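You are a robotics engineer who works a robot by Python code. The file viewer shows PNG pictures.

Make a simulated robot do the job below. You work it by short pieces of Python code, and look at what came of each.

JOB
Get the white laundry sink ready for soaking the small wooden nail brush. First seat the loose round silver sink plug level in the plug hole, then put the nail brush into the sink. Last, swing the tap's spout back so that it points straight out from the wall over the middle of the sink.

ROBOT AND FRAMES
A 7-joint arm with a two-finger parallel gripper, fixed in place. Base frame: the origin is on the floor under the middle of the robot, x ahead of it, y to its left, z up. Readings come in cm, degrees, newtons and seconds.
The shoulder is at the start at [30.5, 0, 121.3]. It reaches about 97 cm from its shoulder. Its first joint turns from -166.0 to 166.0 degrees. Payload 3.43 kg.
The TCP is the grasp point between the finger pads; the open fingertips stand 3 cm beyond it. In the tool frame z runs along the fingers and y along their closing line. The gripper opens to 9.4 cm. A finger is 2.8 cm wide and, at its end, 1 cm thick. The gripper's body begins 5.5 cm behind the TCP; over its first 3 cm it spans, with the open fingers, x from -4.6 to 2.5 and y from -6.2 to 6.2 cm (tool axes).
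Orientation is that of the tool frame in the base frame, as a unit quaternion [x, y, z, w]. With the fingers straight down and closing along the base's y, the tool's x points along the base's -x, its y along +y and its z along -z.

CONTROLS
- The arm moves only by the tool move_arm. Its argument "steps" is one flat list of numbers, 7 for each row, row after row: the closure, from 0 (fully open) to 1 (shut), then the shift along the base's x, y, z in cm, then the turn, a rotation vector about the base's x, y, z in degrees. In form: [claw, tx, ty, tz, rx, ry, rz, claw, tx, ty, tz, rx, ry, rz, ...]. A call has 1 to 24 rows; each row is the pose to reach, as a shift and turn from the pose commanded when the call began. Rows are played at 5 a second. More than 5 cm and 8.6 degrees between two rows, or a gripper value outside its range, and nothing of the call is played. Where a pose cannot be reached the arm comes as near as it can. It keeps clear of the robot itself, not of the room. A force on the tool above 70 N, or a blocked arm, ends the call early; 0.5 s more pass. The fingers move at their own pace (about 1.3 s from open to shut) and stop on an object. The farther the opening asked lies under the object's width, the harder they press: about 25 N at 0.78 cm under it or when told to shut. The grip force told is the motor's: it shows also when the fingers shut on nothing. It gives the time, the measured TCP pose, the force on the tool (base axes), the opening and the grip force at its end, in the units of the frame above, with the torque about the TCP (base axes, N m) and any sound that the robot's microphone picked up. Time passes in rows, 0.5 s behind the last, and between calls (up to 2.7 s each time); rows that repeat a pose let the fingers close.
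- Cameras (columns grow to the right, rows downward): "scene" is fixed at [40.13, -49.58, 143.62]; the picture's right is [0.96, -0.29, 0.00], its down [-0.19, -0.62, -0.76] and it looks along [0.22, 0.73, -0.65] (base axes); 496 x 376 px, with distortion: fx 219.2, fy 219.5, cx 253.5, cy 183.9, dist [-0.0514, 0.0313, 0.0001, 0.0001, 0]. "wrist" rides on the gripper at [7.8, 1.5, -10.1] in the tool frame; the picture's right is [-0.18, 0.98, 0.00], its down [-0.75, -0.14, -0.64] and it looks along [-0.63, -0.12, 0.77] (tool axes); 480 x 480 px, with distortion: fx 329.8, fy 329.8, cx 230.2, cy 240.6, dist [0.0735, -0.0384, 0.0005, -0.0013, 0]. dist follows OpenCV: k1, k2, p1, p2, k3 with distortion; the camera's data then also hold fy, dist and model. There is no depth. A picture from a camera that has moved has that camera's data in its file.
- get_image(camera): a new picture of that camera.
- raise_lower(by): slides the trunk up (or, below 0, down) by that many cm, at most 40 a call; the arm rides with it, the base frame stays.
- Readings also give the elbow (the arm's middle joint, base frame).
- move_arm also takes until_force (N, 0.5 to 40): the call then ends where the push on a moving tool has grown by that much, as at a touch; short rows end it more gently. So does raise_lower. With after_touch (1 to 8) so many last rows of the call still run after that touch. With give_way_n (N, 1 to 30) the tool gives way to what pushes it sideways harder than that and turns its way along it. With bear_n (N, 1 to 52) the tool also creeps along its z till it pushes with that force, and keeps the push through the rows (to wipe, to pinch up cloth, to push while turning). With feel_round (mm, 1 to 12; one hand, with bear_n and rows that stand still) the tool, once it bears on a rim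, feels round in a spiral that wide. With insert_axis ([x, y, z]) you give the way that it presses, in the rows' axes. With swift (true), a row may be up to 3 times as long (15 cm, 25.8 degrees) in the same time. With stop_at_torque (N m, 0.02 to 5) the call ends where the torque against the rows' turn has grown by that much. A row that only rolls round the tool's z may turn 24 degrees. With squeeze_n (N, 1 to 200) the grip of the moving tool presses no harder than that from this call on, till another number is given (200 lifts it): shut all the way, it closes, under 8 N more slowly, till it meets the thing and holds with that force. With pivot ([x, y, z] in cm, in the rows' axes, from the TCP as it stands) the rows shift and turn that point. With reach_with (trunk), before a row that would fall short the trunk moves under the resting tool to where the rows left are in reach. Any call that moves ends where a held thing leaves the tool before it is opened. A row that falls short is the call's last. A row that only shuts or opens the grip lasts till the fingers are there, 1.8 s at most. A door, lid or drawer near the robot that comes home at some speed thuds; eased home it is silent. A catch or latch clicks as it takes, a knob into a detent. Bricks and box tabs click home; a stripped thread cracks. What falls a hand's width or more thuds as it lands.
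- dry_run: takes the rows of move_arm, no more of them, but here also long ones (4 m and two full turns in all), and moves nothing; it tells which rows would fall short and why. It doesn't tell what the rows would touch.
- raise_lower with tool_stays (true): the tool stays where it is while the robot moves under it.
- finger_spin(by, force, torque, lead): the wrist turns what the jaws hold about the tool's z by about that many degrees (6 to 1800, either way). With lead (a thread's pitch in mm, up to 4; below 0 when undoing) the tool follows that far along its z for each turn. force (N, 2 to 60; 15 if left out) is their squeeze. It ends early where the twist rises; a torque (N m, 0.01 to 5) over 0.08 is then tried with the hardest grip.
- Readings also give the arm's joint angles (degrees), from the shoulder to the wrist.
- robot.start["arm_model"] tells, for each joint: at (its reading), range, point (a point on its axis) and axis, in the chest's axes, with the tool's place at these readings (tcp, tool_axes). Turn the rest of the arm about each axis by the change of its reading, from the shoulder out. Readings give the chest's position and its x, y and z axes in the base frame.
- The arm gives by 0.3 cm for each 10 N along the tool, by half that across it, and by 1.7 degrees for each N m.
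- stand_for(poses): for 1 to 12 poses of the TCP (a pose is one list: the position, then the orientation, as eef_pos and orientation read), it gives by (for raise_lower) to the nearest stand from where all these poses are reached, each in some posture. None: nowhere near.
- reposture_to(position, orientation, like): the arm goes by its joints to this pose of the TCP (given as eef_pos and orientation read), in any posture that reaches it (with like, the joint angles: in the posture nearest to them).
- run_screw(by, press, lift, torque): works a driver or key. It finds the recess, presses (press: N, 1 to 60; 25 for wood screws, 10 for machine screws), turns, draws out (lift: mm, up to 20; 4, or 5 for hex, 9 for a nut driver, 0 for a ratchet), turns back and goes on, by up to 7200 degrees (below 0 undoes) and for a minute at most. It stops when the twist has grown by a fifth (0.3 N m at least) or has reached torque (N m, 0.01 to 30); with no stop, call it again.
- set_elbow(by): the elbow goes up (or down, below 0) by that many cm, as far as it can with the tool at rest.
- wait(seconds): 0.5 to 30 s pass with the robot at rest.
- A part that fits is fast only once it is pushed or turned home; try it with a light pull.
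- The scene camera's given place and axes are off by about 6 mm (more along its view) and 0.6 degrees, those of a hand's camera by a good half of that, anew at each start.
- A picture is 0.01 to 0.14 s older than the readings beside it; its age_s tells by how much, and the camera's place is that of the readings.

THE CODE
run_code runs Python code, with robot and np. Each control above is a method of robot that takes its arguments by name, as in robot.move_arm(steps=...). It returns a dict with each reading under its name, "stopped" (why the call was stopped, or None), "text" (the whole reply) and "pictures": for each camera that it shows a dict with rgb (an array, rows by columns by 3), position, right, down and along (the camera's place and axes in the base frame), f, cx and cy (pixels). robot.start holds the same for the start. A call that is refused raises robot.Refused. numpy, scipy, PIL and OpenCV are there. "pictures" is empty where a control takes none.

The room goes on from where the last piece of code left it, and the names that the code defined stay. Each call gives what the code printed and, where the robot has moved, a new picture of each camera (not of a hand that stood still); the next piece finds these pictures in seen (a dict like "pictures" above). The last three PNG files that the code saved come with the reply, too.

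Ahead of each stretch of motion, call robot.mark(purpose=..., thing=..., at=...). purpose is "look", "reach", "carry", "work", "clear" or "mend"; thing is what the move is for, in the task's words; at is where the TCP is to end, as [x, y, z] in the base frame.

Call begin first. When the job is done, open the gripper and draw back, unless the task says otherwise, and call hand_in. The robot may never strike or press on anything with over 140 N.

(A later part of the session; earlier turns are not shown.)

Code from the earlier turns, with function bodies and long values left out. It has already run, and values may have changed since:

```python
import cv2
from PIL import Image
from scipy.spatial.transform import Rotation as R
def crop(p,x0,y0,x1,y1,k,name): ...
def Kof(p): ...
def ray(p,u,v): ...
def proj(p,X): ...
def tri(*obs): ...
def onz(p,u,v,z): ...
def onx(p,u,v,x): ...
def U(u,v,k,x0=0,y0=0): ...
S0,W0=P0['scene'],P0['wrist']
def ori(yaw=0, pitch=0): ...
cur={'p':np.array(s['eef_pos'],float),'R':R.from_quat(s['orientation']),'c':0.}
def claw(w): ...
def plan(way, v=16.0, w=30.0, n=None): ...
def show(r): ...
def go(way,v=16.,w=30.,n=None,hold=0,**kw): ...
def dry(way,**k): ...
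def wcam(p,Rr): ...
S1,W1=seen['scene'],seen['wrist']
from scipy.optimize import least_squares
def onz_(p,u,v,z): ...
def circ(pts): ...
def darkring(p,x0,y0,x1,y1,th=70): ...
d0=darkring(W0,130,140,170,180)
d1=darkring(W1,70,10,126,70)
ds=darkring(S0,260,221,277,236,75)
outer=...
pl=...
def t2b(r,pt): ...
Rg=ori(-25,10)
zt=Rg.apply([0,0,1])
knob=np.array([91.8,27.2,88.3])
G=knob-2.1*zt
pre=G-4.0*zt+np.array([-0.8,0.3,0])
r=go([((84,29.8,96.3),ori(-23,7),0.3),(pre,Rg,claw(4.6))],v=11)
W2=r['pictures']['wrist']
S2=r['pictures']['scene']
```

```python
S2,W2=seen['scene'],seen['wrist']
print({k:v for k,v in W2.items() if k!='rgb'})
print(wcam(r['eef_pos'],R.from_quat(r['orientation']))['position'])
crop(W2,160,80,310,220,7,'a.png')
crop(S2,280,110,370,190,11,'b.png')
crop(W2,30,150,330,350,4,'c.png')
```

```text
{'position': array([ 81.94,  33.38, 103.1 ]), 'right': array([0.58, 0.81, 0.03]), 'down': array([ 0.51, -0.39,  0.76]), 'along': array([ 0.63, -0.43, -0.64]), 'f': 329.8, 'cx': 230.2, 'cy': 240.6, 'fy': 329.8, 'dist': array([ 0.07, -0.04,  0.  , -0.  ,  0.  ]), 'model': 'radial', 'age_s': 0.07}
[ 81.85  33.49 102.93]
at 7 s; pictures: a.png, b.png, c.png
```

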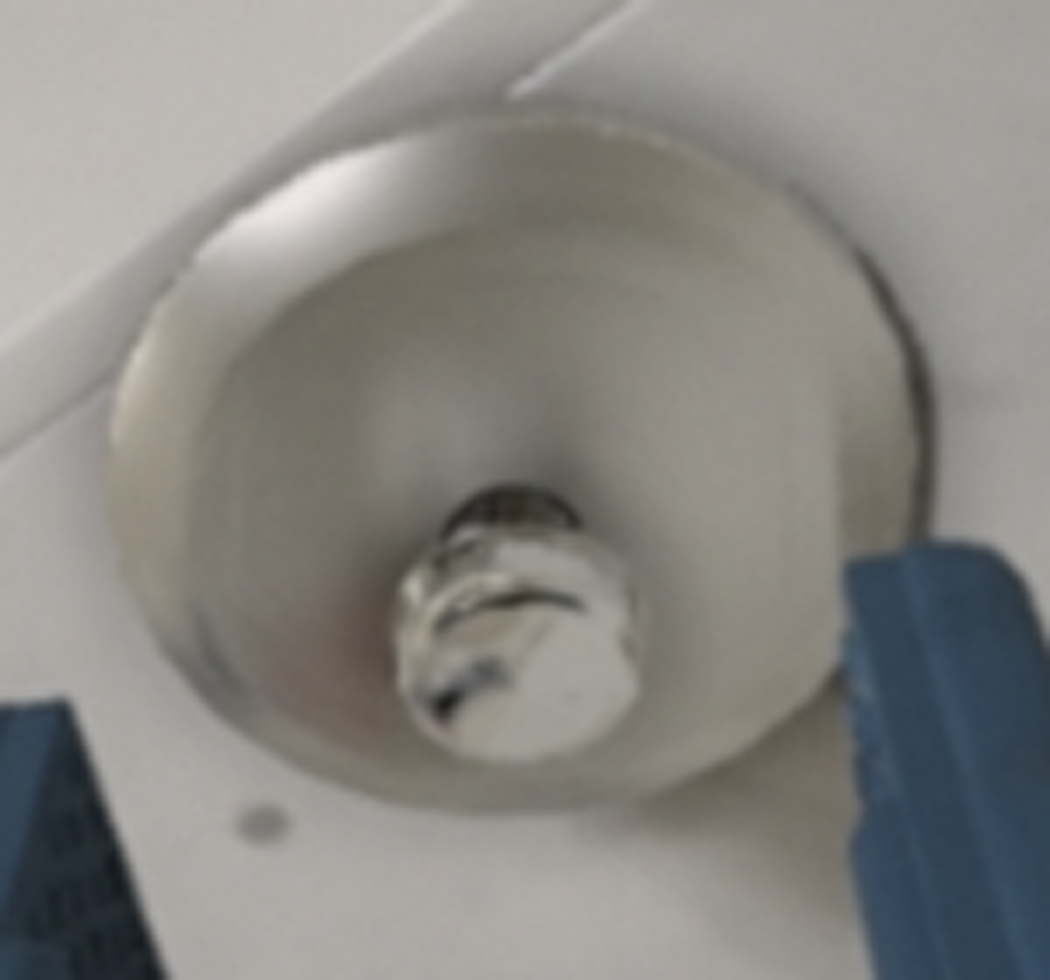

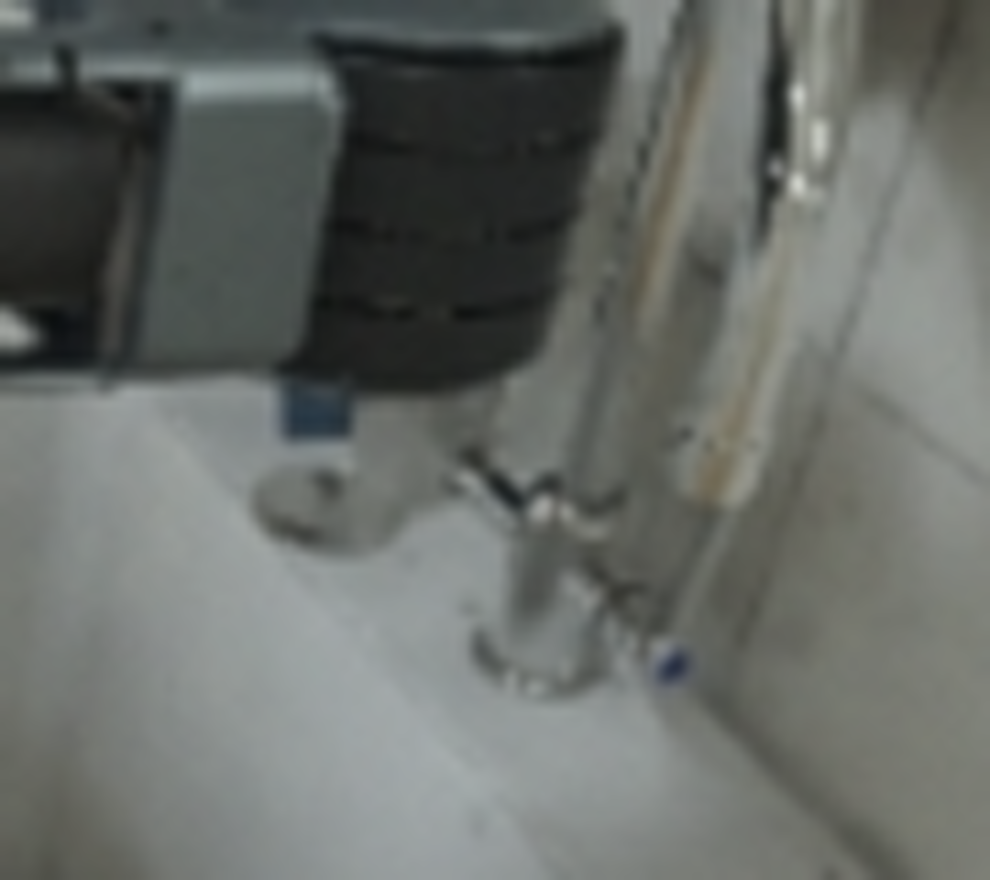

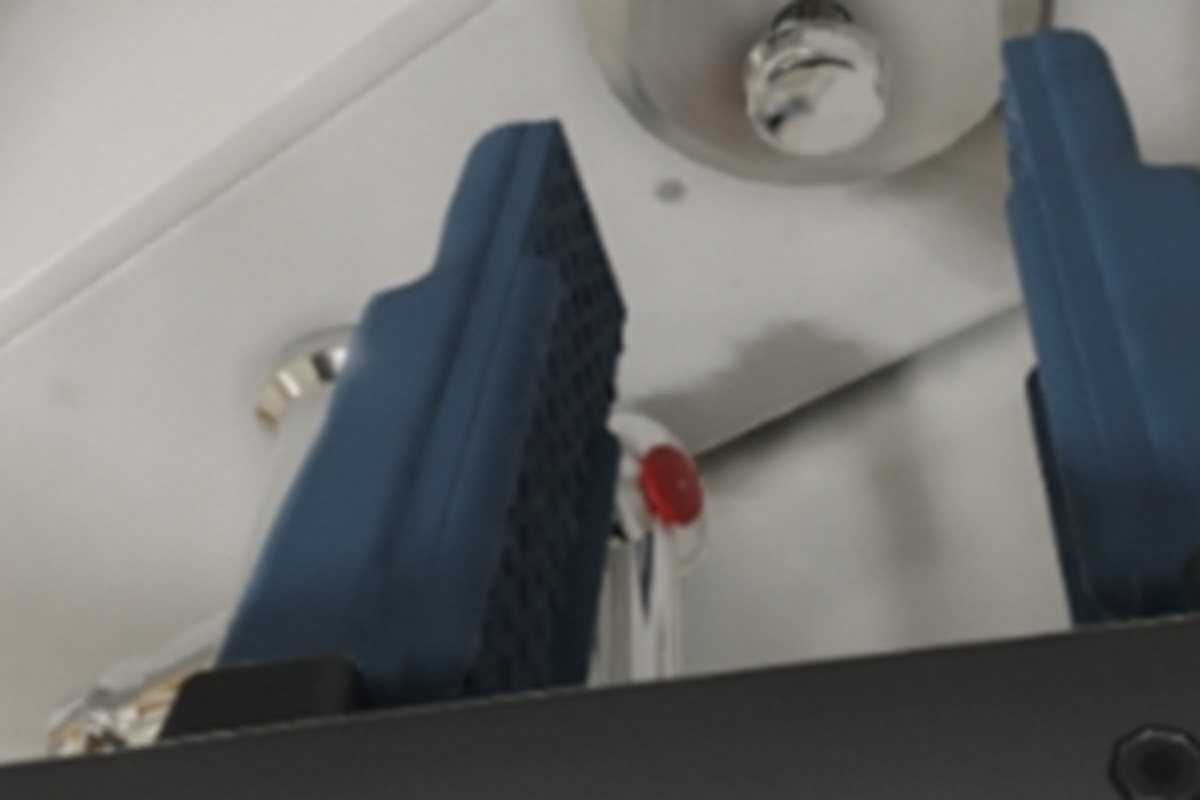

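```python
a=lambda u,v:(W2,*U(u,v,7,160,80)); b=lambda u,v:(W1,*U(u,v,11,230,230))
print('spot',tri(a(262,825),b(150,685)),tri(a(262,825),b(150,685),(S0,*U(435,408,16,290,135))))
print('knob top',tri(a(527,675),b(492,635)))
print('stem',tri(a(512,540),b(465,500)))
pl2=[(110,470),(135,345),(200,250),(320,160),(520,112),(700,142),(840,240),(915,400),(910,520),(820,690),(700,770),(500,812),(330,778),(200,690),(130,580)]
for z in (85.5,86,86.5,87,87.5): print('plug',z,circ([onz_(*b(u,v),z) for u,v in pl]),circ([onz_(*a(u,v),z) for u,v in pl2]))
for z in (86.5,87,87.5): print('stem',onz(*a(512,540),z),onz(*b(465,500),z))
for z in (88,88.5,89,89.5): print('top',onz(*a(527,675),z),onz(*b(492,635),z))
g=robot.get_image(camera='wrist');print(g['text']);print(g['pictures']['wrist']['position'])
# fingertip check in tool frame
Wt=wcam([0,0,0],R.identity())
print(proj(Wt,[[1.4,-2.34,3],[1.4,2.34,3],[-1.4,-2.34,3]]),U(70,700,7,160,80),U(845,565,7,160,80),U(625,315,4,30,150))
```

```text
spot (array([93.29, 23.12, 86.44]), [0.04, 0.04]) (array([93.44, 22.96, 86.08]), [0.06, 0.18, 0.23])
knob top (array([91.48, 27.37, 89.14]), [0.03, 0.03])
stem (array([91.33, 27.38, 87.64]), [0.06, 0.06])
plug 85.5 [92.9  26.81  3.58  0.06] [92.39 26.83  3.6   0.02]
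plug 86 [92.42 26.99  3.51  0.06] [92.09 27.01  3.49  0.01]
plug 86.5 [91.94 27.16  3.43  0.06] [91.79 27.2   3.39  0.01]
plug 87 [91.46 27.34  3.36  0.06] [91.5  27.39  3.29  0.01]
plug 87.5 [90.98 27.52  3.29  0.05] [91.2  27.57  3.19  0.01]
stem [92.01 27.   86.5 ] [92.48 26.9  86.5 ]
stem [91.71 27.19 87.  ] [91.99 27.08 87.  ]
stem [91.4  27.38 87.5 ] [91.5  27.26 87.5 ]
top [92.25 26.92 88.  ] [92.7 26.9 88. ]
top [91.91 27.13 88.5 ] [92.17 27.09 88.5 ]
top [91.57 27.35 89.  ] [91.64 27.29 89.  ]
top [91.22 27.56 89.5 ] [91.12 27.48 89.5 ]
taken
[ 81.94  33.38 103.1 ]
[[167.45 175.22]
 [274.43 156.91]
 [184.99 225.4 ]] (169.57142857142858, 179.57142857142856) (280.2857142857143, 160.28571428571428) (185.875, 228.375)
at 7 s; pictures: none, as the robot has not moved
```

```python
knob=np.array([91.5,27.25,88.45]);G=knob-2.2*zt;print(G)
robot.mark(purpose="reach",thing="sink plug",at=[float(x) for x in G])
r=go([(G,Rg,claw(3.8))],v=4,until_force=4)
```

```text
[91.15 27.41 90.62]
t: 9.4
eef_pos: [90.98, 27.57, 90.84]
orientation: [0.217, 0.972, -0.022, 0.083]
ft_force: [0.2, 0.4, 0.8]
wrist_torque: [-0.04, -0.04, 0.01]
grip_width: 3.76
finger_force: 0.0
joint angles: [8.7, 83.1, -96.7, 75.7, 74.8, -82.7, 94.2]
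elbow: [70.89, -2.39, 116.42]
joints allow a turn about the tool's z of: [80.0, -260.0]
trunk travel left (down, up): [-33.5, 15.5]
chest position: [30.67, -0.0, 121.81]
chest axes: [[1.0, 0.0, -0.0018], [0.0, 1.0, -0.0005], [0.0018, 0.0005, 1.0]]
at 9 s; pictures: scene, wrist
```

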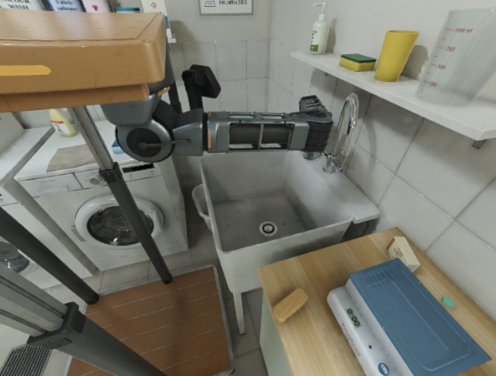

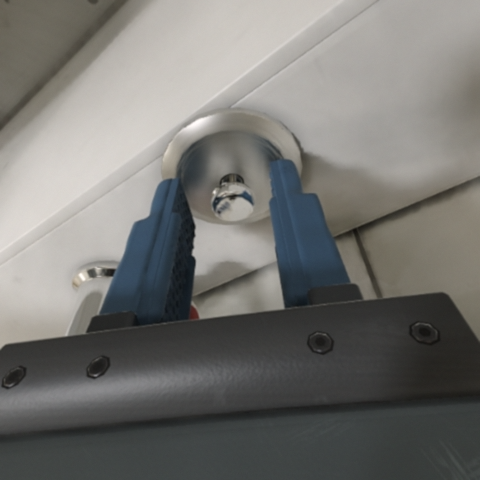

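```python
S3,W3=seen['scene'],seen['wrist']
crop(W3,155,100,310,240,7,'a.png')
print(W3['position'],wcam(r['eef_pos'],R.from_quat(r['orientation']))['position'])
def tool_from_cam(p):
    A=np.stack([p['right'],p['down'],p['along']],1);B=np.stack([Wt['right'],Wt['down'],Wt['along']],1)
    Rr=R.from_matrix(A@B.T);return p['position']-Rr.apply(Wt['position']),Rr
print(tool_from_cam(W3)[0],tool_from_cam(W2)[0],tool_from_cam(W1)[0])
```

```text
[83.05 32.82 99.47] [83.14 33.16 99.27]
[90.9  27.24 91.04] [89.83 27.84 94.69] [ 76.04  31.35 100.3 ]
at 9 s; pictures: a.png
```

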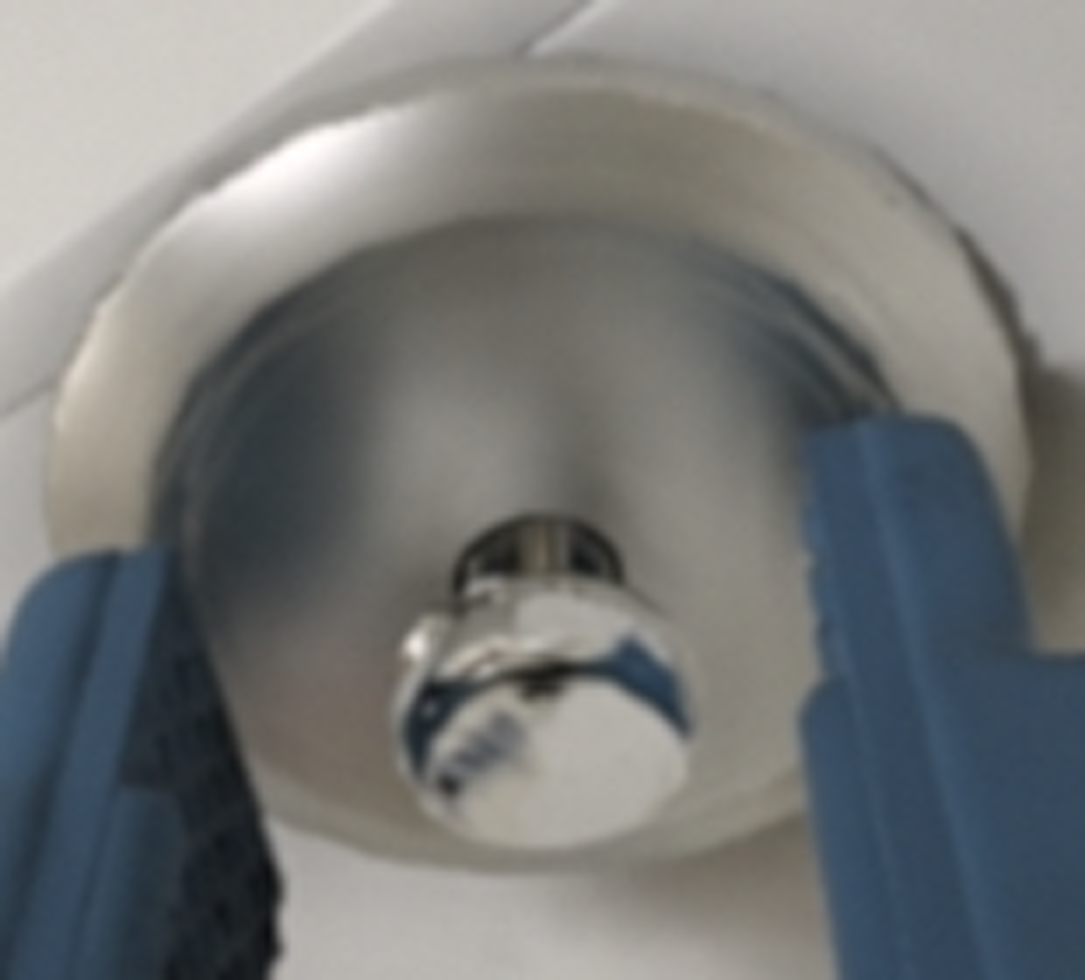

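```python
c=lambda u,v:(W3,*U(u,v,7,155,100))
pl3=[(48,480),(75,350),(150,245),(260,160),(400,100),(560,78),(720,105),(860,175),(970,280),(1020,400),(1025,500),(700,850),(540,868),(400,855)]
for z in (86,86.5,87,87.5): print('plug',z,circ([onz_(*a(u,v),z) for u,v in pl2]),circ([onz_(*c(u,v),z) for u,v in pl3]))
print('top',tri(a(527,675),b(492,635),c(552,765)),'stem',tri(a(512,540),b(465,500),c(540,580)))
p3,R3=tool_from_cam(W3)
for z in (88.5,89,89.3): X=onz(*c(552,765),z);print(X,R3.inv().apply(X-p3))
for z in (87,87.5): X=onz(*c(540,580),z);print(X,R3.inv().apply(X-p3))
```

```text
plug 86 [92.09 27.01  3.49  0.01] [92.12 26.86  3.53  0.02]
plug 86.5 [91.79 27.2   3.39  0.01] [91.79 27.08  3.4   0.02]
plug 87 [91.5  27.39  3.29  0.01] [91.45 27.3   3.27  0.02]
plug 87.5 [91.2  27.57  3.19  0.01] [91.11 27.52  3.14  0.02]
top (array([91.38, 27.4 , 89.26]), [0.05, 0.01, 0.04]) stem (array([91.3 , 27.39, 87.66]), [0.05, 0.07, 0.03])
[92.   26.95 88.5 ] [-0.66  0.21  2.7 ]
[91.59 27.22 89.  ] [-0.27  0.28  2.12]
[91.35 27.38 89.3 ] [-0.04  0.32  1.78]
[91.73 27.1  87.  ] [-0.1   0.24  4.12]
[91.38 27.33 87.5 ] [0.22 0.3  3.56]
at 9 s; pictures: none, as the robot has not moved
```

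```python
G2=G+np.array([0.04,0.09,-0.15])
r=go([(G2,Rg,1.0)],n=3,hold=3,squeeze_n=30)
if 1.3<r['grip_width']<2.3:
    robot.mark(purpose="carry",thing="sink plug",at=[67.3,15,60])
    r=go([(G2+[-0.8,0.2,3.0],Rg,1),((82,26,94),Rg,1),((71,19,83),Rg,1),((67.6,15.3,68.5),Rg,1)],v=13)
```

```text
t: 11.4
eef_pos: [90.88, 27.6, 90.84]
orientation: [0.217, 0.972, -0.018, 0.086]
ft_force: [0.0, 1.0, 2.4]
mean force: [-1.39, 1.4, 2.32]
wrist_torque: [0.02, 0.06, -0.03]
grip_width: 1.9
finger_force: 24.9
joint angles: [8.8, 83.0, -96.6, 75.8, 74.5, -82.4, 94.4]
elbow: [70.02, -2.47, 116.85]
joints allow a turn about the tool's z of: [80.0, -260.0]
trunk travel left (down, up): [-33.5, 15.5]
chest position: [30.66, -0.0, 121.81]
chest axes: [[1.0, 0.0, -0.0016], [0.0, 1.0, -0.0005], [0.0016, 0.0005, 1.0]]
t: 16.4
eef_pos: [67.21, 15.29, 68.64]
orientation: [0.216, 0.972, -0.02, 0.085]
ft_force: [-0.5, 0.0, 0.8]
wrist_torque: [-0.01, -0.02, 0.02]
grip_width: 1.9
finger_force: 24.7
joint angles: [30.1, 67.3, -125.7, 110.3, 44.8, -73.7, 122.8]
elbow: [63.27, -15.48, 104.72]
joints allow a turn about the tool's z of: [110.0, -320.0]
trunk travel left (down, up): [-33.5, 15.5]
chest position: [30.65, -0.05, 121.89]
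chest axes: [[1.0, 0.0, -0.0016], [0.0, 1.0, -0.0002], [0.0016, 0.0002, 1.0]]
at 16 s; pictures: scene, wrist
```

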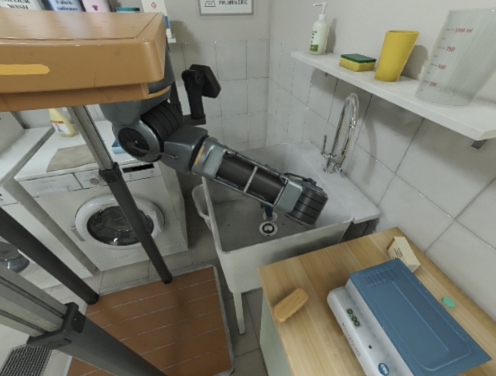

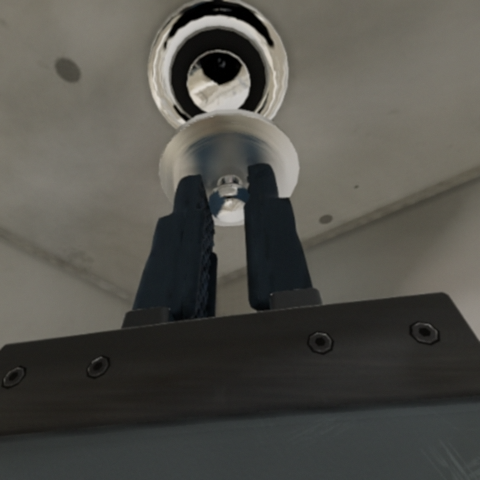

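```python
S4,W4=seen['scene'],seen['wrist']
crop(W4,135,0,315,235,5,'a.png')
d4=darkring(W4,165,22,272,120,60)
p4,R4=tool_from_cam(W4);print(p4,(R4*Rg.inv()).as_rotvec(degrees=True))
print('spots',tri((W4,67.5,69.5),(W0,*U(226,285,2)),(W1,27.5,27)),tri((W4,325.5,219.5),(W0,*U(344,426,2)),(W1,172.5,138.5)))
```

```text
[67.17 15.19 68.89] [-0.26  0.1  -0.02]
spots (array([61.5 ,  7.72, 55.25]), [0.23, 0.24, 0.2]) (array([84.32, 15.3 , 54.9 ]), [0.13, 0.26, 0.13])
at 16 s; pictures: a.png
```

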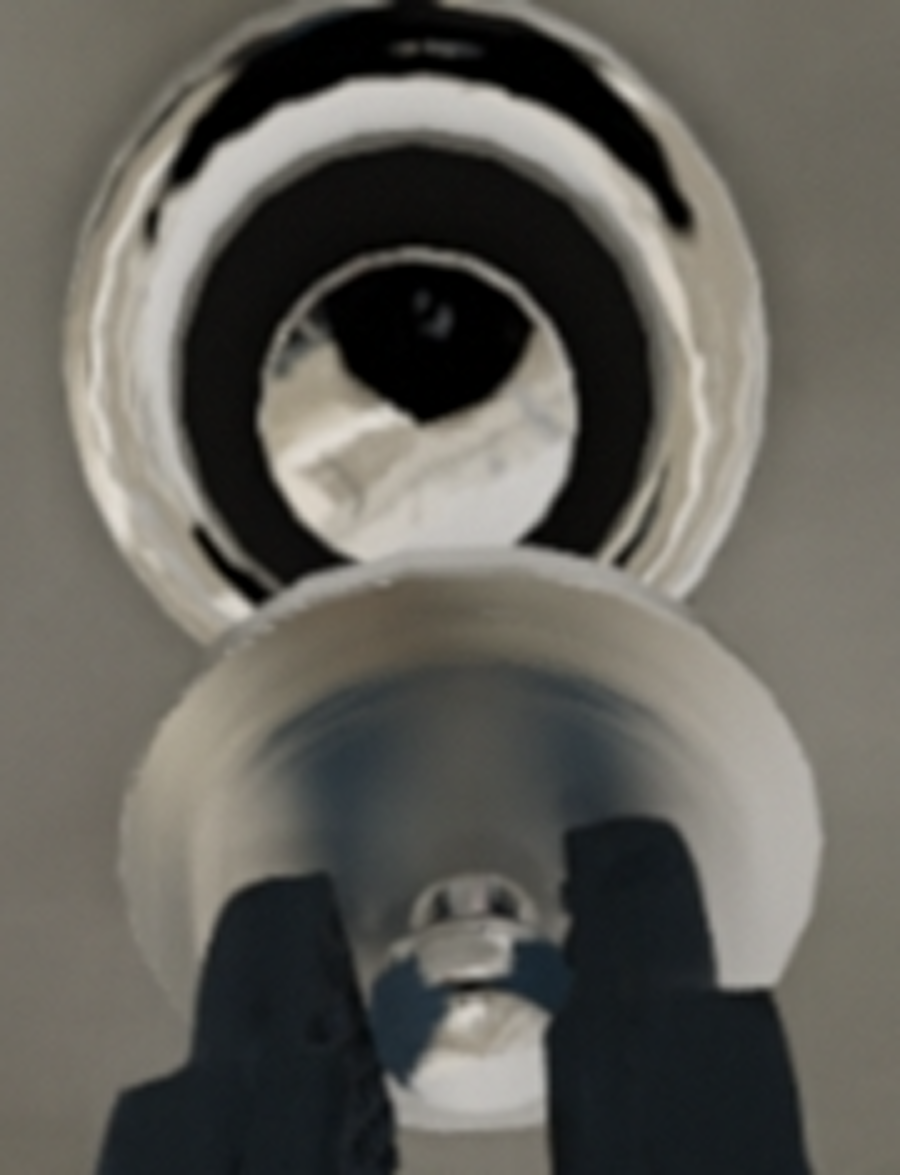

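```python
e=lambda u,v:(W4,*U(u,v,5,135,0))
blk=[(183,400),(195,305),(235,225),(310,168),(415,143),(520,168),(595,230),(640,310),(652,400),(635,490),(598,550),(205,485),(250,550),(285,578)]
fl=[(66,370),(82,245),(140,130),(230,45),(330,2),(520,8),(620,60),(705,150),(755,270),(768,380),(745,500),(692,595),(85,480),(135,570),(205,642)]
inn=[(258,410),(285,318),(345,266),(420,247),(500,270),(560,335),(578,410),(560,490),(522,540),(290,510),(345,555)]
for z in (54.5,55,55.5,56,56.5):
    print(z,'blk',circ([onz_(*e(u,v),z) for u,v in blk]),circ([onz_(W1,u,v,z) for u,v in d1[0]]),circ([onz_(W0,u,v,z) for u,v in d0[0]]),'fl',circ([onz_(*e(u,v),z) for u,v in fl]),circ([onz_(W1,*U(u,v,11,55,0),z) for u,v in outer]),'in',circ([onz_(*e(u,v),z) for u,v in inn]))
pl4=[(120,860),(135,770),(185,680),(260,610),(360,563),(480,546),(590,562),(690,612),(770,690),(815,790),(822,860),(805,940),(785,985),(140,950),(180,1015),(420,1126),(480,1132),(540,1124)]
for z in (64,64.5,65,65.5): print(z,circ([onz_(*e(u,v),z) for u,v in pl4]))
def fitc(obs,rad,x0):
    rs=[ray(*o) for o in obs]
    def f(x):
        n=np.array([x[3],x[4],1]);return [np.linalg.norm(o+d*((x[:3]-o)@n)/(d@n)-x[:3])-rad for o,d in rs]
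    q=least_squares(f,list(x0)+[0,0]);return q.x[:3],np.degrees(q.x[3:]),np.std(q.fun)
print(fitc([e(*q) for q in pl4],3.3,[67.6,15,65]),fitc([c(*q) for q in pl3],3.3,[91,27,87]),fitc([a(*q) for q in pl2],3.3,[91,27,87]))
```

```text
54.5 blk [67.67 14.59  3.16  0.02] [67.7  14.44  3.08  0.02] [67.88 14.77  3.01  0.03] fl [67.75 14.54  4.7   0.02] [67.72 14.34  4.66  0.07] in [67.78 14.48  2.17  0.01]
55 blk [67.48 14.72  3.09  0.02] [67.72 14.62  3.05  0.02] [67.66 14.94  2.99  0.03] fl [67.56 14.68  4.6   0.02] [67.74 14.53  4.62  0.07] in [67.59 14.62  2.12  0.01]
55.5 blk [67.3  14.86  3.02  0.02] [67.73 14.81  3.03  0.02] [67.45 15.12  2.97  0.03] fl [67.37 14.81  4.49  0.02] [67.75 14.72  4.58  0.07] in [67.4  14.76  2.08  0.01]
56 blk [67.11 14.99  2.95  0.02] [67.74 15.    3.    0.02] [67.23 15.29  2.95  0.03] fl [67.19 14.95  4.39  0.02] [67.76 14.91  4.54  0.07] in [67.22 14.9   2.03  0.01]
56.5 blk [66.93 15.13  2.88  0.02] [67.76 15.19  2.97  0.02] [67.01 15.47  2.93  0.03] fl [67.   15.09  4.29  0.02] [67.78 15.1   4.5   0.07] in [67.03 15.03  1.98  0.01]
64 [68.27 14.73  3.58  0.05]
64.5 [67.93 14.96  3.44  0.05]
65 [67.59 15.19  3.31  0.05]
65.5 [67.25 15.41  3.17  0.04]
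(array([67.64, 15.15, 64.9 ]), array([-1.6 ,  0.43]), np.float64(0.03623878941955773)) (array([91.53, 27.25, 86.89]), array([-0.37, -0.65]), np.float64(0.017752249676530246)) (array([91.54, 27.36, 86.93]), array([-0.13,  0.12]), np.float64(0.013617681057236186))
at 16 s; pictures: none, as the robot has not moved
```

```python
robot.mark(purpose="carry",thing="sink plug",at=[67.42,14.88,60])
r=go([((67.42,14.88,61.8),Rg,1)],v=6)
```

```text
t: 18.6
eef_pos: [67.14, 14.93, 61.93]
orientation: [0.216, 0.972, -0.02, 0.085]
ft_force: [-0.2, 0.0, -0.7]
wrist_torque: [-0.04, 0.0, -0.04]
grip_width: 1.9
finger_force: 25.1
joint angles: [29.5, 61.8, -129.2, 101.2, 40.5, -68.0, 120.9]
elbow: [62.2, -14.35, 100.85]
joints allow a turn about the tool's z of: [110.0, -310.0]
trunk travel left (down, up): [-33.5, 15.5]
chest position: [30.73, -0.04, 121.85]
chest axes: [[1.0, 0.0, -0.0015], [0.0, 1.0, -0.0002], [0.0015, 0.0002, 1.0]]
at 19 s; pictures: scene, wrist
```

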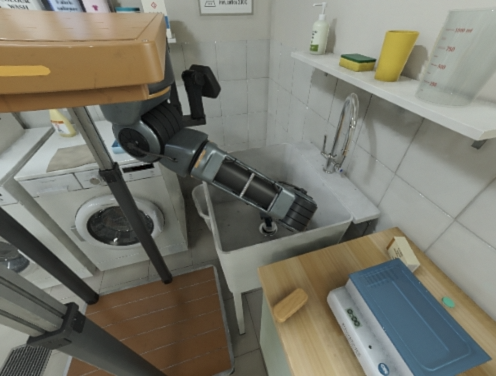

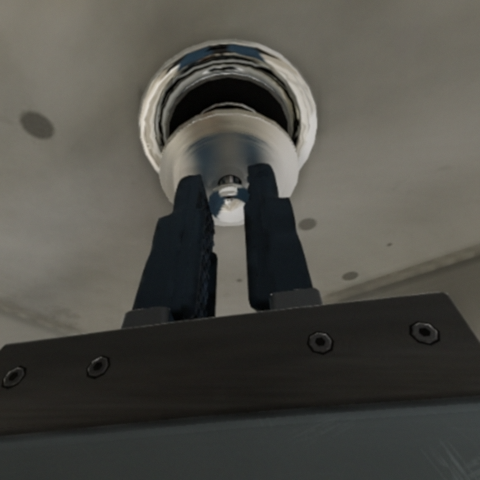

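```python
S5,W5=seen['scene'],seen['wrist']
crop(W5,125,25,330,235,5,'a.png')
print(tool_from_cam(W5)[0])
print('spots',tri((W4,67.5,69.5),(W5,36.5,124)),tri((W4,325.5,219.5),(W5,350,275.5)))
```

```text
[67.07 14.64 62.01]
spots (array([61.34,  7.17, 54.53]), [0.03, 0.03]) (array([84.68, 15.12, 54.62]), [0.02, 0.02])
at 19 s; pictures: a.png
```

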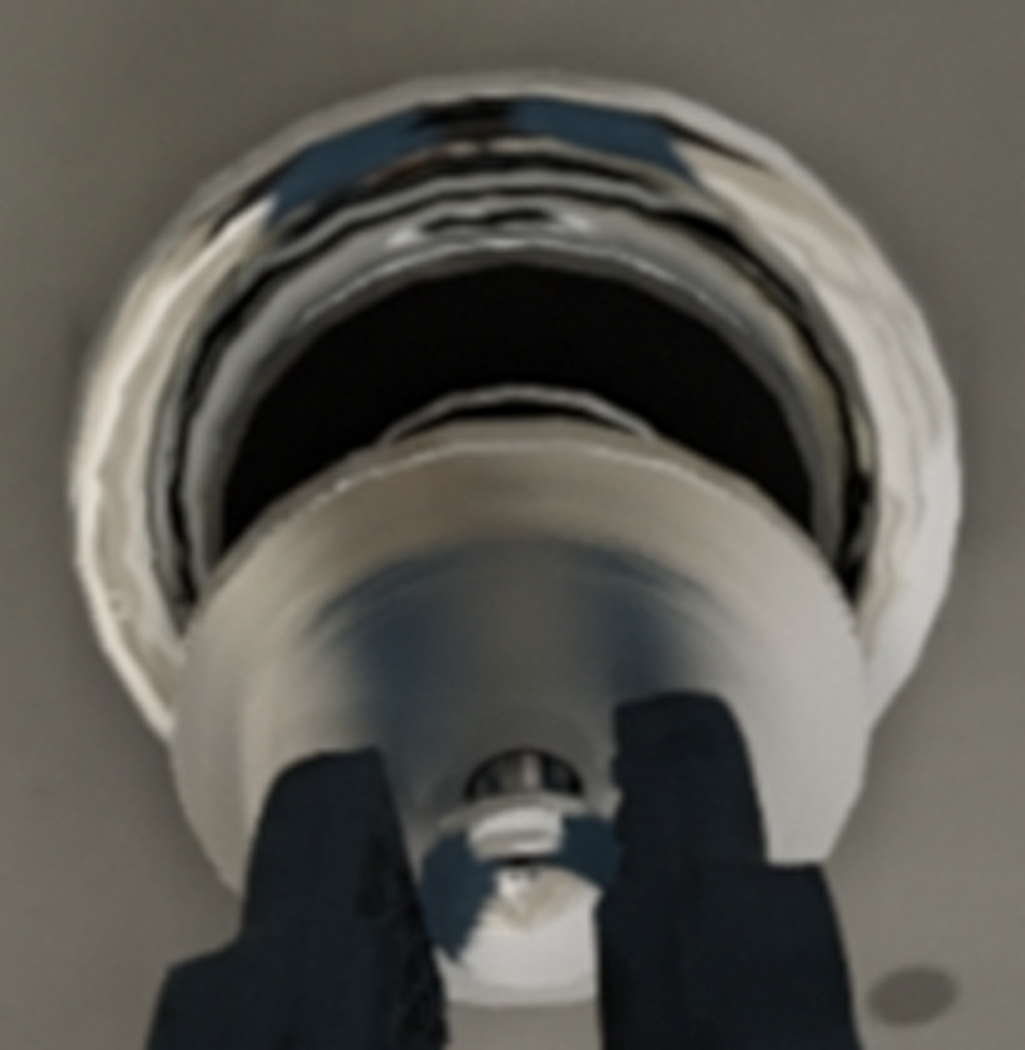

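```python
h=lambda u,v:(W5,*U(u,v,5,125,25))
fl5=[(68,490),(88,360),(150,245),(260,143),(400,82),(520,69),(650,84),(780,143),(885,255),(945,375),(962,500),(945,620),(875,725),(90,630),(165,742)]
blk5=[(222,540),(228,470),(275,380),(360,305),(440,272),(520,262),(610,278),(700,330),(770,405),(808,490)]
for z in (54.3,54.6,55,55.3,55.6):
    print(z,'fl',circ([onz_(*h(u,v),z) for u,v in fl5]),circ([onz_(*e(u,v),z) for u,v in fl]),'blk',circ([onz_(*h(u,v),z) for u,v in blk5]),circ([onz_(*e(u,v),z) for u,v in blk]))
for z in (57.8,58.1,58.4): print(z,circ([onz_(W5,*U(u,v,5,135,0),z) for u,v in pl4]))
```

```text
54.3 fl [67.82 14.47  4.85  0.04] [67.82 14.49  4.74  0.02] blk [67.77 14.47  3.19  0.03] [67.74 14.53  3.18  0.02]
54.6 fl [67.66 14.57  4.76  0.04] [67.71 14.57  4.68  0.02] blk [67.61 14.57  3.13  0.03] [67.63 14.61  3.14  0.02]
55 fl [67.45 14.72  4.64  0.04] [67.56 14.68  4.6   0.02] blk [67.4  14.71  3.05  0.02] [67.48 14.72  3.09  0.02]
55.3 fl [67.29 14.82  4.55  0.04] [67.45 14.76  4.53  0.02] blk [67.24 14.82  2.99  0.02] [67.37 14.8   3.04  0.02]
55.6 fl [67.13 14.93  4.45  0.04] [67.34 14.84  4.47  0.02] blk [67.08 14.93  2.93  0.02] [67.26 14.88  3.    0.02]
57.8 [67.71 14.51  3.39  0.05]
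58.1 [67.5  14.64  3.31  0.05]
58.4 [67.3  14.78  3.23  0.04]
at 19 s; pictures: none, as the robot has not moved
```

```python
robot.mark(purpose="carry",thing="sink plug",at=[67.47,14.86,59.5])
r=go([((67.47,14.86,60.6),Rg,1),((67.47,14.86,58.4),Rg,1)],n=14,until_force=6)
```

```text
t: 21.2
eef_pos: [67.2, 14.97, 59.86]
orientation: [0.216, 0.972, -0.02, 0.085]
ft_force: [-0.3, 0.2, -1.2]
wrist_torque: [0.03, 0.01, -0.02]
grip_width: 1.9
finger_force: 24.9
joint angles: [28.6, 60.3, -130.0, 97.7, 39.7, -65.9, 120.6]
elbow: [61.68, -13.63, 99.85]
joints allow a turn about the tool's z of: [110.0, -310.0]
trunk travel left (down, up): [-33.4, 15.6]
chest position: [30.73, -0.04, 121.84]
chest axes: [[1.0, 0.0, -0.0015], [0.0, 1.0, -0.0002], [0.0015, 0.0002, 1.0]]
stopped in row 11: the force on the tool changed by as much as was asked; the commanded pose now lies on the row's line, as far along as the tool got
at 21 s; pictures: scene, wrist
```

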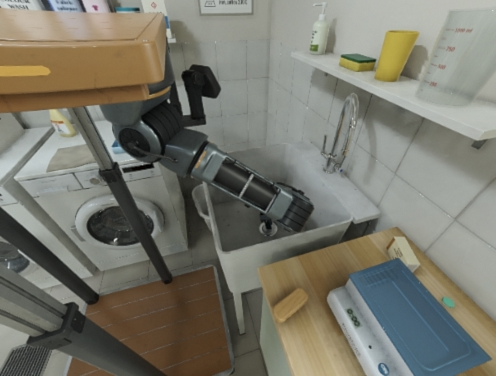

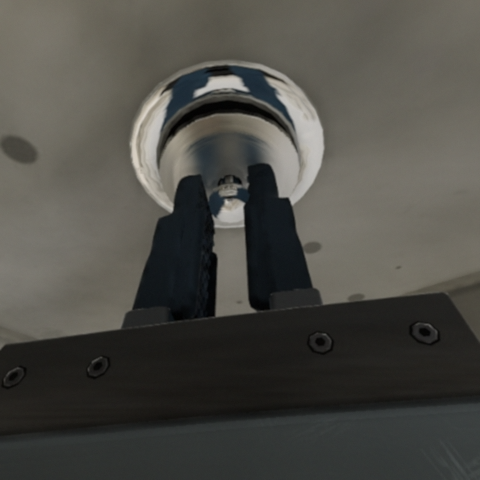

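```python
S6,W6=seen['scene'],seen['wrist']
crop(W6,120,45,335,240,5,'a.png')
print(tool_from_cam(W6)[0])
```

```text
[67.18 14.82 59.92]
at 21 s; pictures: a.png
```

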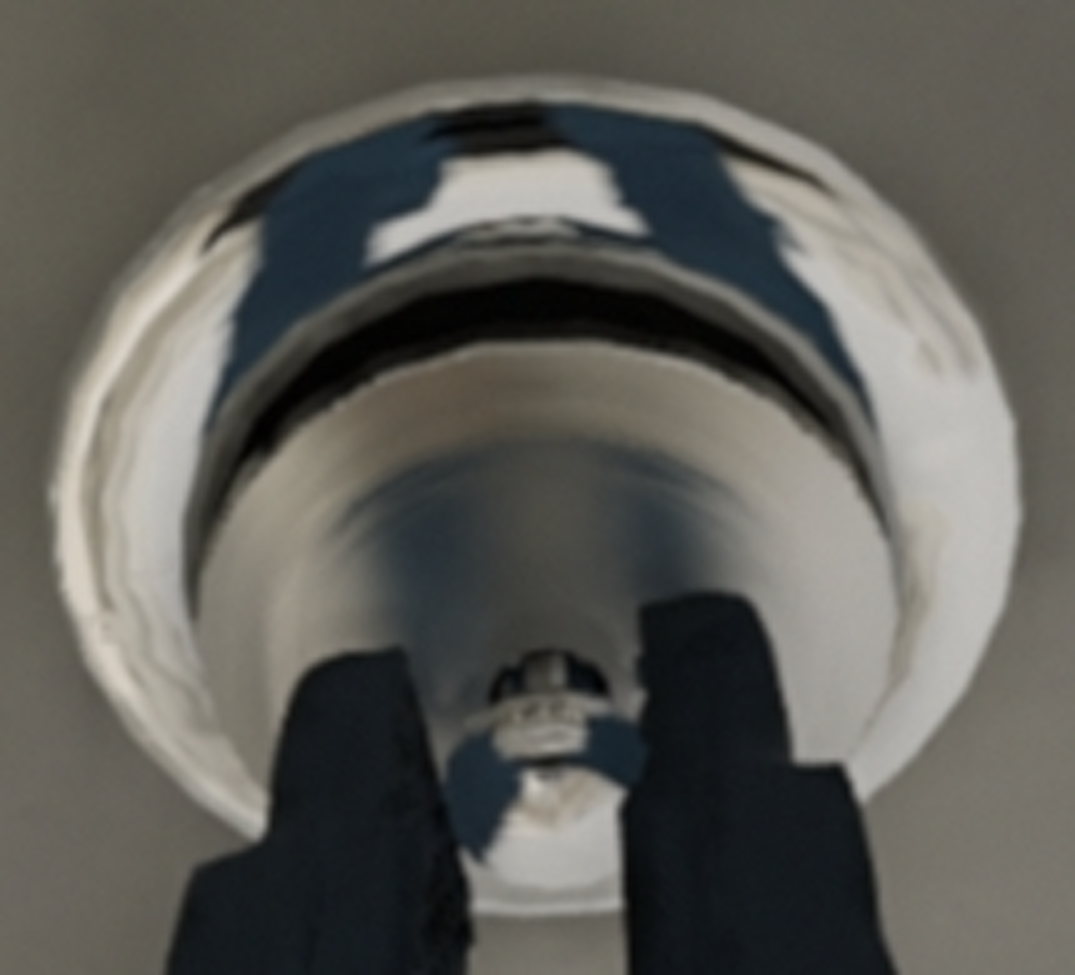

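```python
k6=lambda u,v:(W6,*U(u,v,5,120,45))
fl6=[(50,500),(65,385),(115,290),(200,190),(300,125),(410,88),(540,73),(700,88),(800,135),(895,208),(975,310),(1015,420),(1022,510),(1005,610),(965,700),(868,803),(62,595),(110,705),(185,792),(255,842)]
blk6=[(232,465),(270,398),(330,345),(420,300),(540,279),(660,295),(750,340),(820,410),(858,470)]
pl6=[(197,620),(212,545),(265,455),(340,390),(430,352),(540,338),(660,350),(760,400),(840,475),(885,560),(897,640),(880,720),(850,762),(215,725),(265,805),(490,912),(550,916),(615,908)]
for z in (54.5,54.7,54.9,55.1,55.3):
    print(z,'fl',circ([onz_(*k6(u,v),z) for u,v in fl6]),circ([onz_(*e(u,v),z) for u,v in fl]),circ([onz_(W1,*U(u,v,11,55,0),z) for u,v in outer]),'blk',circ([onz_(*k6(u,v),z) for u,v in blk6]),circ([onz_(*e(u,v),z) for u,v in blk]))
for z in (55.6,55.8,56,56.2): print(z,circ([onz_(*k6(u,v),z) for u,v in pl6]))
print(fitc([k6(*q) for q in pl6],3.3,[67.6,15,56]),fitc([k6(*q) for q in fl6],4.6,[67.6,15,55]))
print('ledge',tri(a(262,825),b(150,685)), tri((W2,354.5/1,0),(W2,354.5,0.1)) if 0 else '')
for z in (85.5,86,86.5): print(z,'ledge line',onz(*a(512,95),z),onz(*a(0,455),z),onz(*c(530,50),z),onz(*c(0,415),z),'back',onz(W2,345,201,z),onz(W3,355,229,z),onz(W1,440,195,z),onz(S0,*U(1140,637,3),z))
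```

```text
54.5 fl [67.82 14.62  4.83  0.03] [67.75 14.54  4.7   0.02] [67.72 14.34  4.66  0.07] blk [67.9  14.59  3.3   0.01] [67.67 14.59  3.16  0.02]
54.7 fl [67.69 14.71  4.76  0.03] [67.67 14.6   4.66  0.02] [67.73 14.42  4.65  0.07] blk [67.77 14.67  3.26  0.01] [67.59 14.64  3.13  0.02]
54.9 fl [67.57 14.79  4.69  0.03] [67.6  14.65  4.62  0.02] [67.73 14.5   4.63  0.07] blk [67.65 14.76  3.21  0.01] [67.52 14.69  3.1   0.02]
55.1 fl [67.45 14.87  4.62  0.03] [67.52 14.7   4.58  0.02] [67.74 14.57  4.61  0.07] blk [67.52 14.84  3.16  0.01] [67.45 14.75  3.07  0.02]
55.3 fl [67.32 14.96  4.55  0.03] [67.45 14.76  4.53  0.02] [67.75 14.65  4.6   0.07] blk [67.4  14.92  3.11  0.01] [67.37 14.8   3.04  0.02]
55.6 [67.98 14.54  3.43  0.05]
55.8 [67.85 14.63  3.38  0.05]
56 [67.71 14.73  3.32  0.05]
56.2 [67.57 14.82  3.27  0.05]
(array([67.76, 14.69, 55.89]), array([-2.34,  0.68]), np.float64(0.021294727913793852)) (array([67.47, 14.85, 55.05]), array([-1.77,  0.87]), np.float64(0.016882164706030198))
ledge (array([93.29, 23.12, 86.44]), [0.04, 0.04]) 
85.5 ledge line [89.33 28.94 85.5 ] [89.26 23.55 85.5 ] [89.27 28.83 85.5 ] [89.23 24.19 85.5 ] back [100.7   30.95  85.5 ] [100.57  30.46  85.5 ] [91.74 43.28 85.5 ] [ 98.97 -12.53  85.5 ]
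86 ledge line [89.12 29.06 86.  ] [89.05 23.83 86.  ] [89.05 28.97 86.  ] [89.01 24.5  86.  ] back [100.17  31.02  86.  ] [99.95 30.54 86.  ] [91.28 43.13 86.  ] [ 98.46 -12.85  86.  ]
86.5 ledge line [88.91 29.19 86.5 ] [88.85 24.11 86.5 ] [88.83 29.11 86.5 ] [88.79 24.81 86.5 ] back [99.64 31.09 86.5 ] [99.32 30.63 86.5 ] [90.83 42.97 86.5 ] [ 97.95 -13.17  86.5 ]
at 21 s; pictures: none, as the robot has not moved
```

```python
def avg(cam,n=8):
    ps=[robot.get_image(camera=cam)['pictures'][cam] for i in range(n)]
    q=dict(ps[0]);q['rgb']=np.mean([p['rgb'] for p in ps],0).round().astype(np.uint8);return q
S6=avg('scene')
def big(p,x0,y0,x1,y1,k): return cv2.resize(np.ascontiguousarray(p['rgb'][y0:y1,x0:x1]),None,fx=k,fy=k,interpolation=cv2.INTER_CUBIC)
Image.fromarray(np.vstack([big(S0,250,215,288,241,20),big(S6,250,215,288,241,20)])).save('a.png')
crop(S6,300,85,380,185,10,'b.png')
```

```text
at 21 s; pictures: a.png, b.png
```

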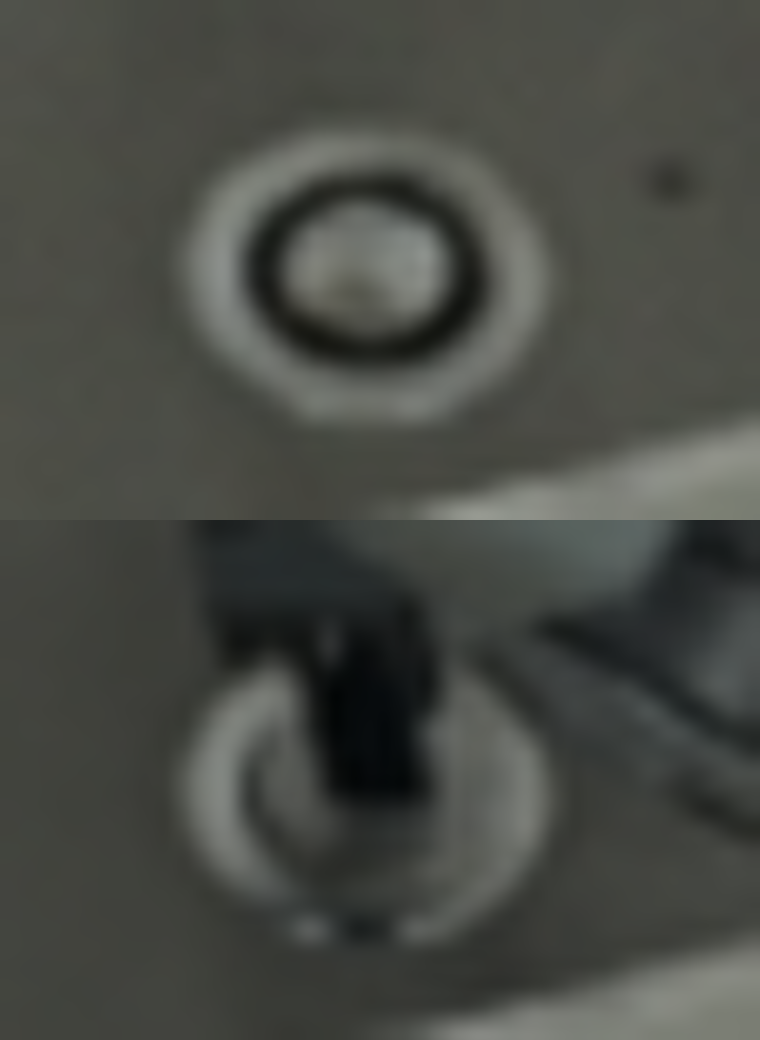

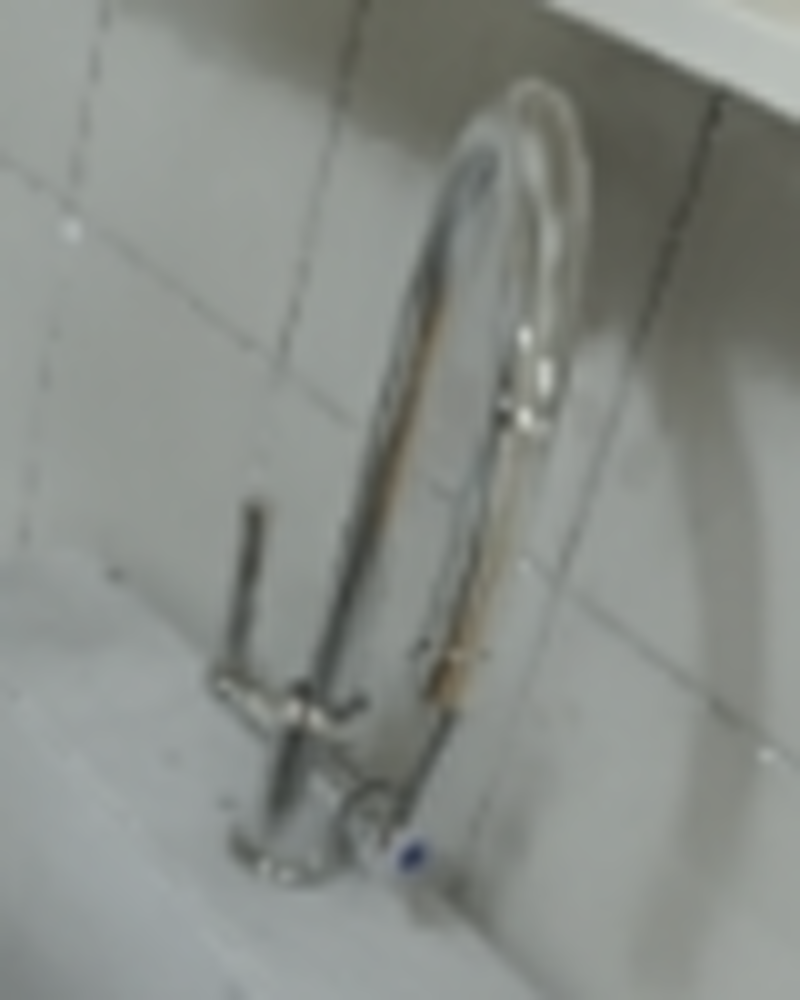

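```python
th=np.linspace(0,2*np.pi,60)
def ring(c,r_): return np.c_[c[0]+r_*np.cos(th),c[1]+r_*np.sin(th),np.full(60,c[2])]
def draw(im,p,pts,x0,y0,k,col):
    q=(proj(p,pts)-[x0,y0]+.5)*k-.5;cv2.polylines(im,[q.round().astype(np.int32)],False,col,1,cv2.LINE_AA)
cS=circ([onz_(S0,u,v,55.3) for u,v in ds[0]]);print(cS)
ims=[]
for off in ([0,0],[.3,-.17]):
    im=big(S6,250,215,288,241,20);im=np.clip(im*1.6,0,255).astype(np.uint8)
    draw(im,S6,ring([cS[0],cS[1],55.2],4.6),250,215,20,(0,255,0))
    pc=np.array([cS[0]+off[0],cS[1]+off[1],56.05])
    draw(im,S6,ring(pc,3.3),250,215,20,(255,0,0))
    tip=pc+[0,0,0.95]
    draw(im,S6,tip+Rg.apply([[1.4,-1.95,-2],[1.4,-1.95,0],[-1.4,-1.95,0],[-1.4,-1.95,-2]]),250,215,20,(255,255,0))
    ims.append(im)
Image.fromarray(np.vstack(ims)).save('a.png')
```

```text
[67.43 14.69  3.14  0.08]
at 21 s; pictures: a.png
```

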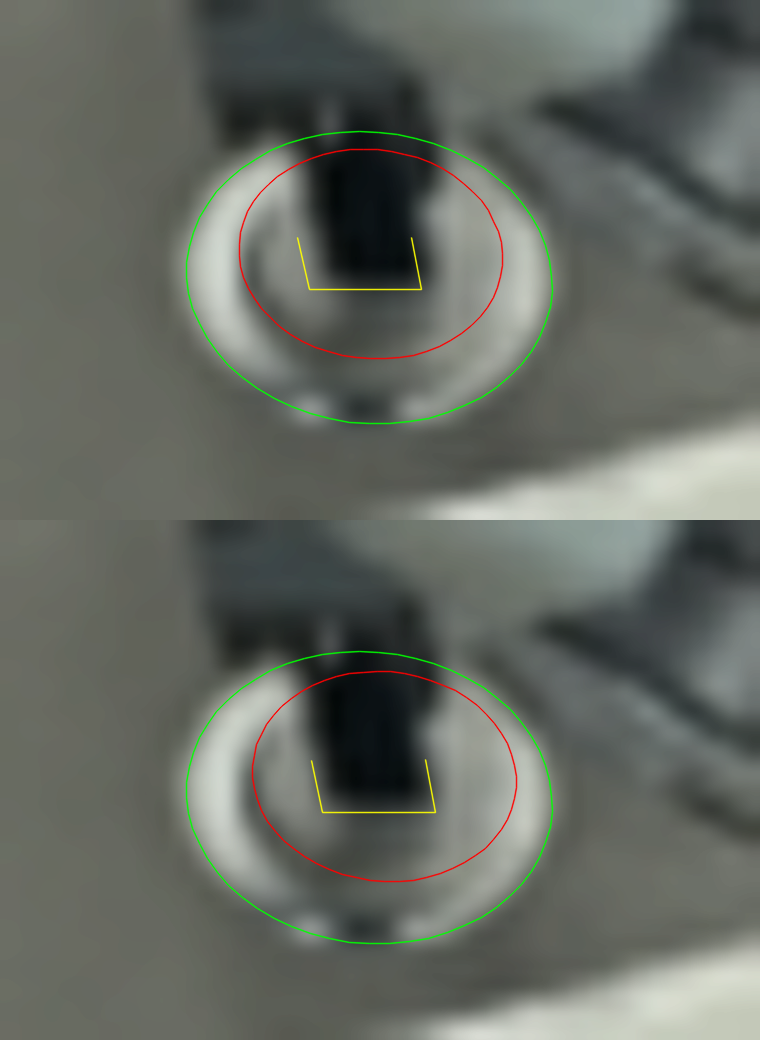

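```python
cur.update(p=np.array([67.47,14.86,59.73]),R=Rg)
robot.mark(purpose="work",thing="sink plug",at=[67.2,15.01,59.3])
rows=[[1,-.14,.08,0.03,0,0,0],[1,-.27,.15,0.02,0,0,0]]+[[1,-.27,.15,-.12*i,0,0,0] for i in range(1,11)]
r=robot.move_arm(steps=[float(x) for x in np.ravel(rows)],until_force=9);print(r['text'])
```

```text
t: 22.6
eef_pos: [67.05, 15.06, 59.66]
orientation: [0.216, 0.972, -0.02, 0.085]
ft_force: [-0.5, 0.0, 0.0]
wrist_torque: [0.02, 0.0, 0.01]
grip_width: 1.9
finger_force: 25.6
joint angles: [28.6, 60.0, -130.0, 98.0, 39.5, -66.2, 120.8]
elbow: [61.53, -13.33, 99.56]
joints allow a turn about the tool's z of: [110.0, -310.0]
trunk travel left (down, up): [-33.5, 15.5]
chest position: [30.73, -0.04, 121.84]
chest axes: [[1.0, 0.0, -0.0015], [0.0, 1.0, -0.0002], [0.0015, 0.0002, 1.0]]
stopped in row 4: the force on the tool changed by as much as was asked; the commanded pose now lies on the row's line, as far along as the tool got
at 23 s; pictures: scene, wrist
```

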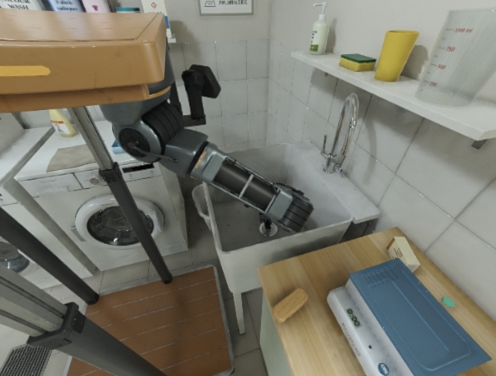

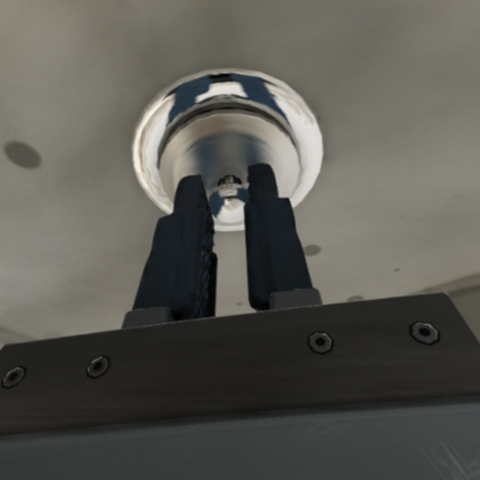

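```python
W7=avg('wrist',4);S7=avg('scene')
crop(W7,120,45,335,240,5,'b.png')
print(tool_from_cam(W7)[0])
ims=[]
for off in ([0,0],[.15,-.08]):
    im=big(S7,250,215,288,241,20);im=np.clip(im*1.6,0,255).astype(np.uint8)
    draw(im,S7,ring([cS[0],cS[1],55.2],4.6),250,215,20,(0,255,0))
    pc=np.array([cS[0]+off[0],cS[1]+off[1],55.85])
    draw(im,S7,ring(pc,3.3),250,215,20,(255,0,0))
    tip=pc+[0,0,0.95]
    draw(im,S7,tip+Rg.apply([[1.4,-1.95,-2],[1.4,-1.95,0],[-1.4,-1.95,0],[-1.4,-1.95,-2]]),250,215,20,(255,255,0))
    ims.append(im)
Image.fromarray(np.vstack(ims)).save('a.png')
```

```text
[66.95 14.9  60.04]
at 23 s; pictures: b.png, a.png
```

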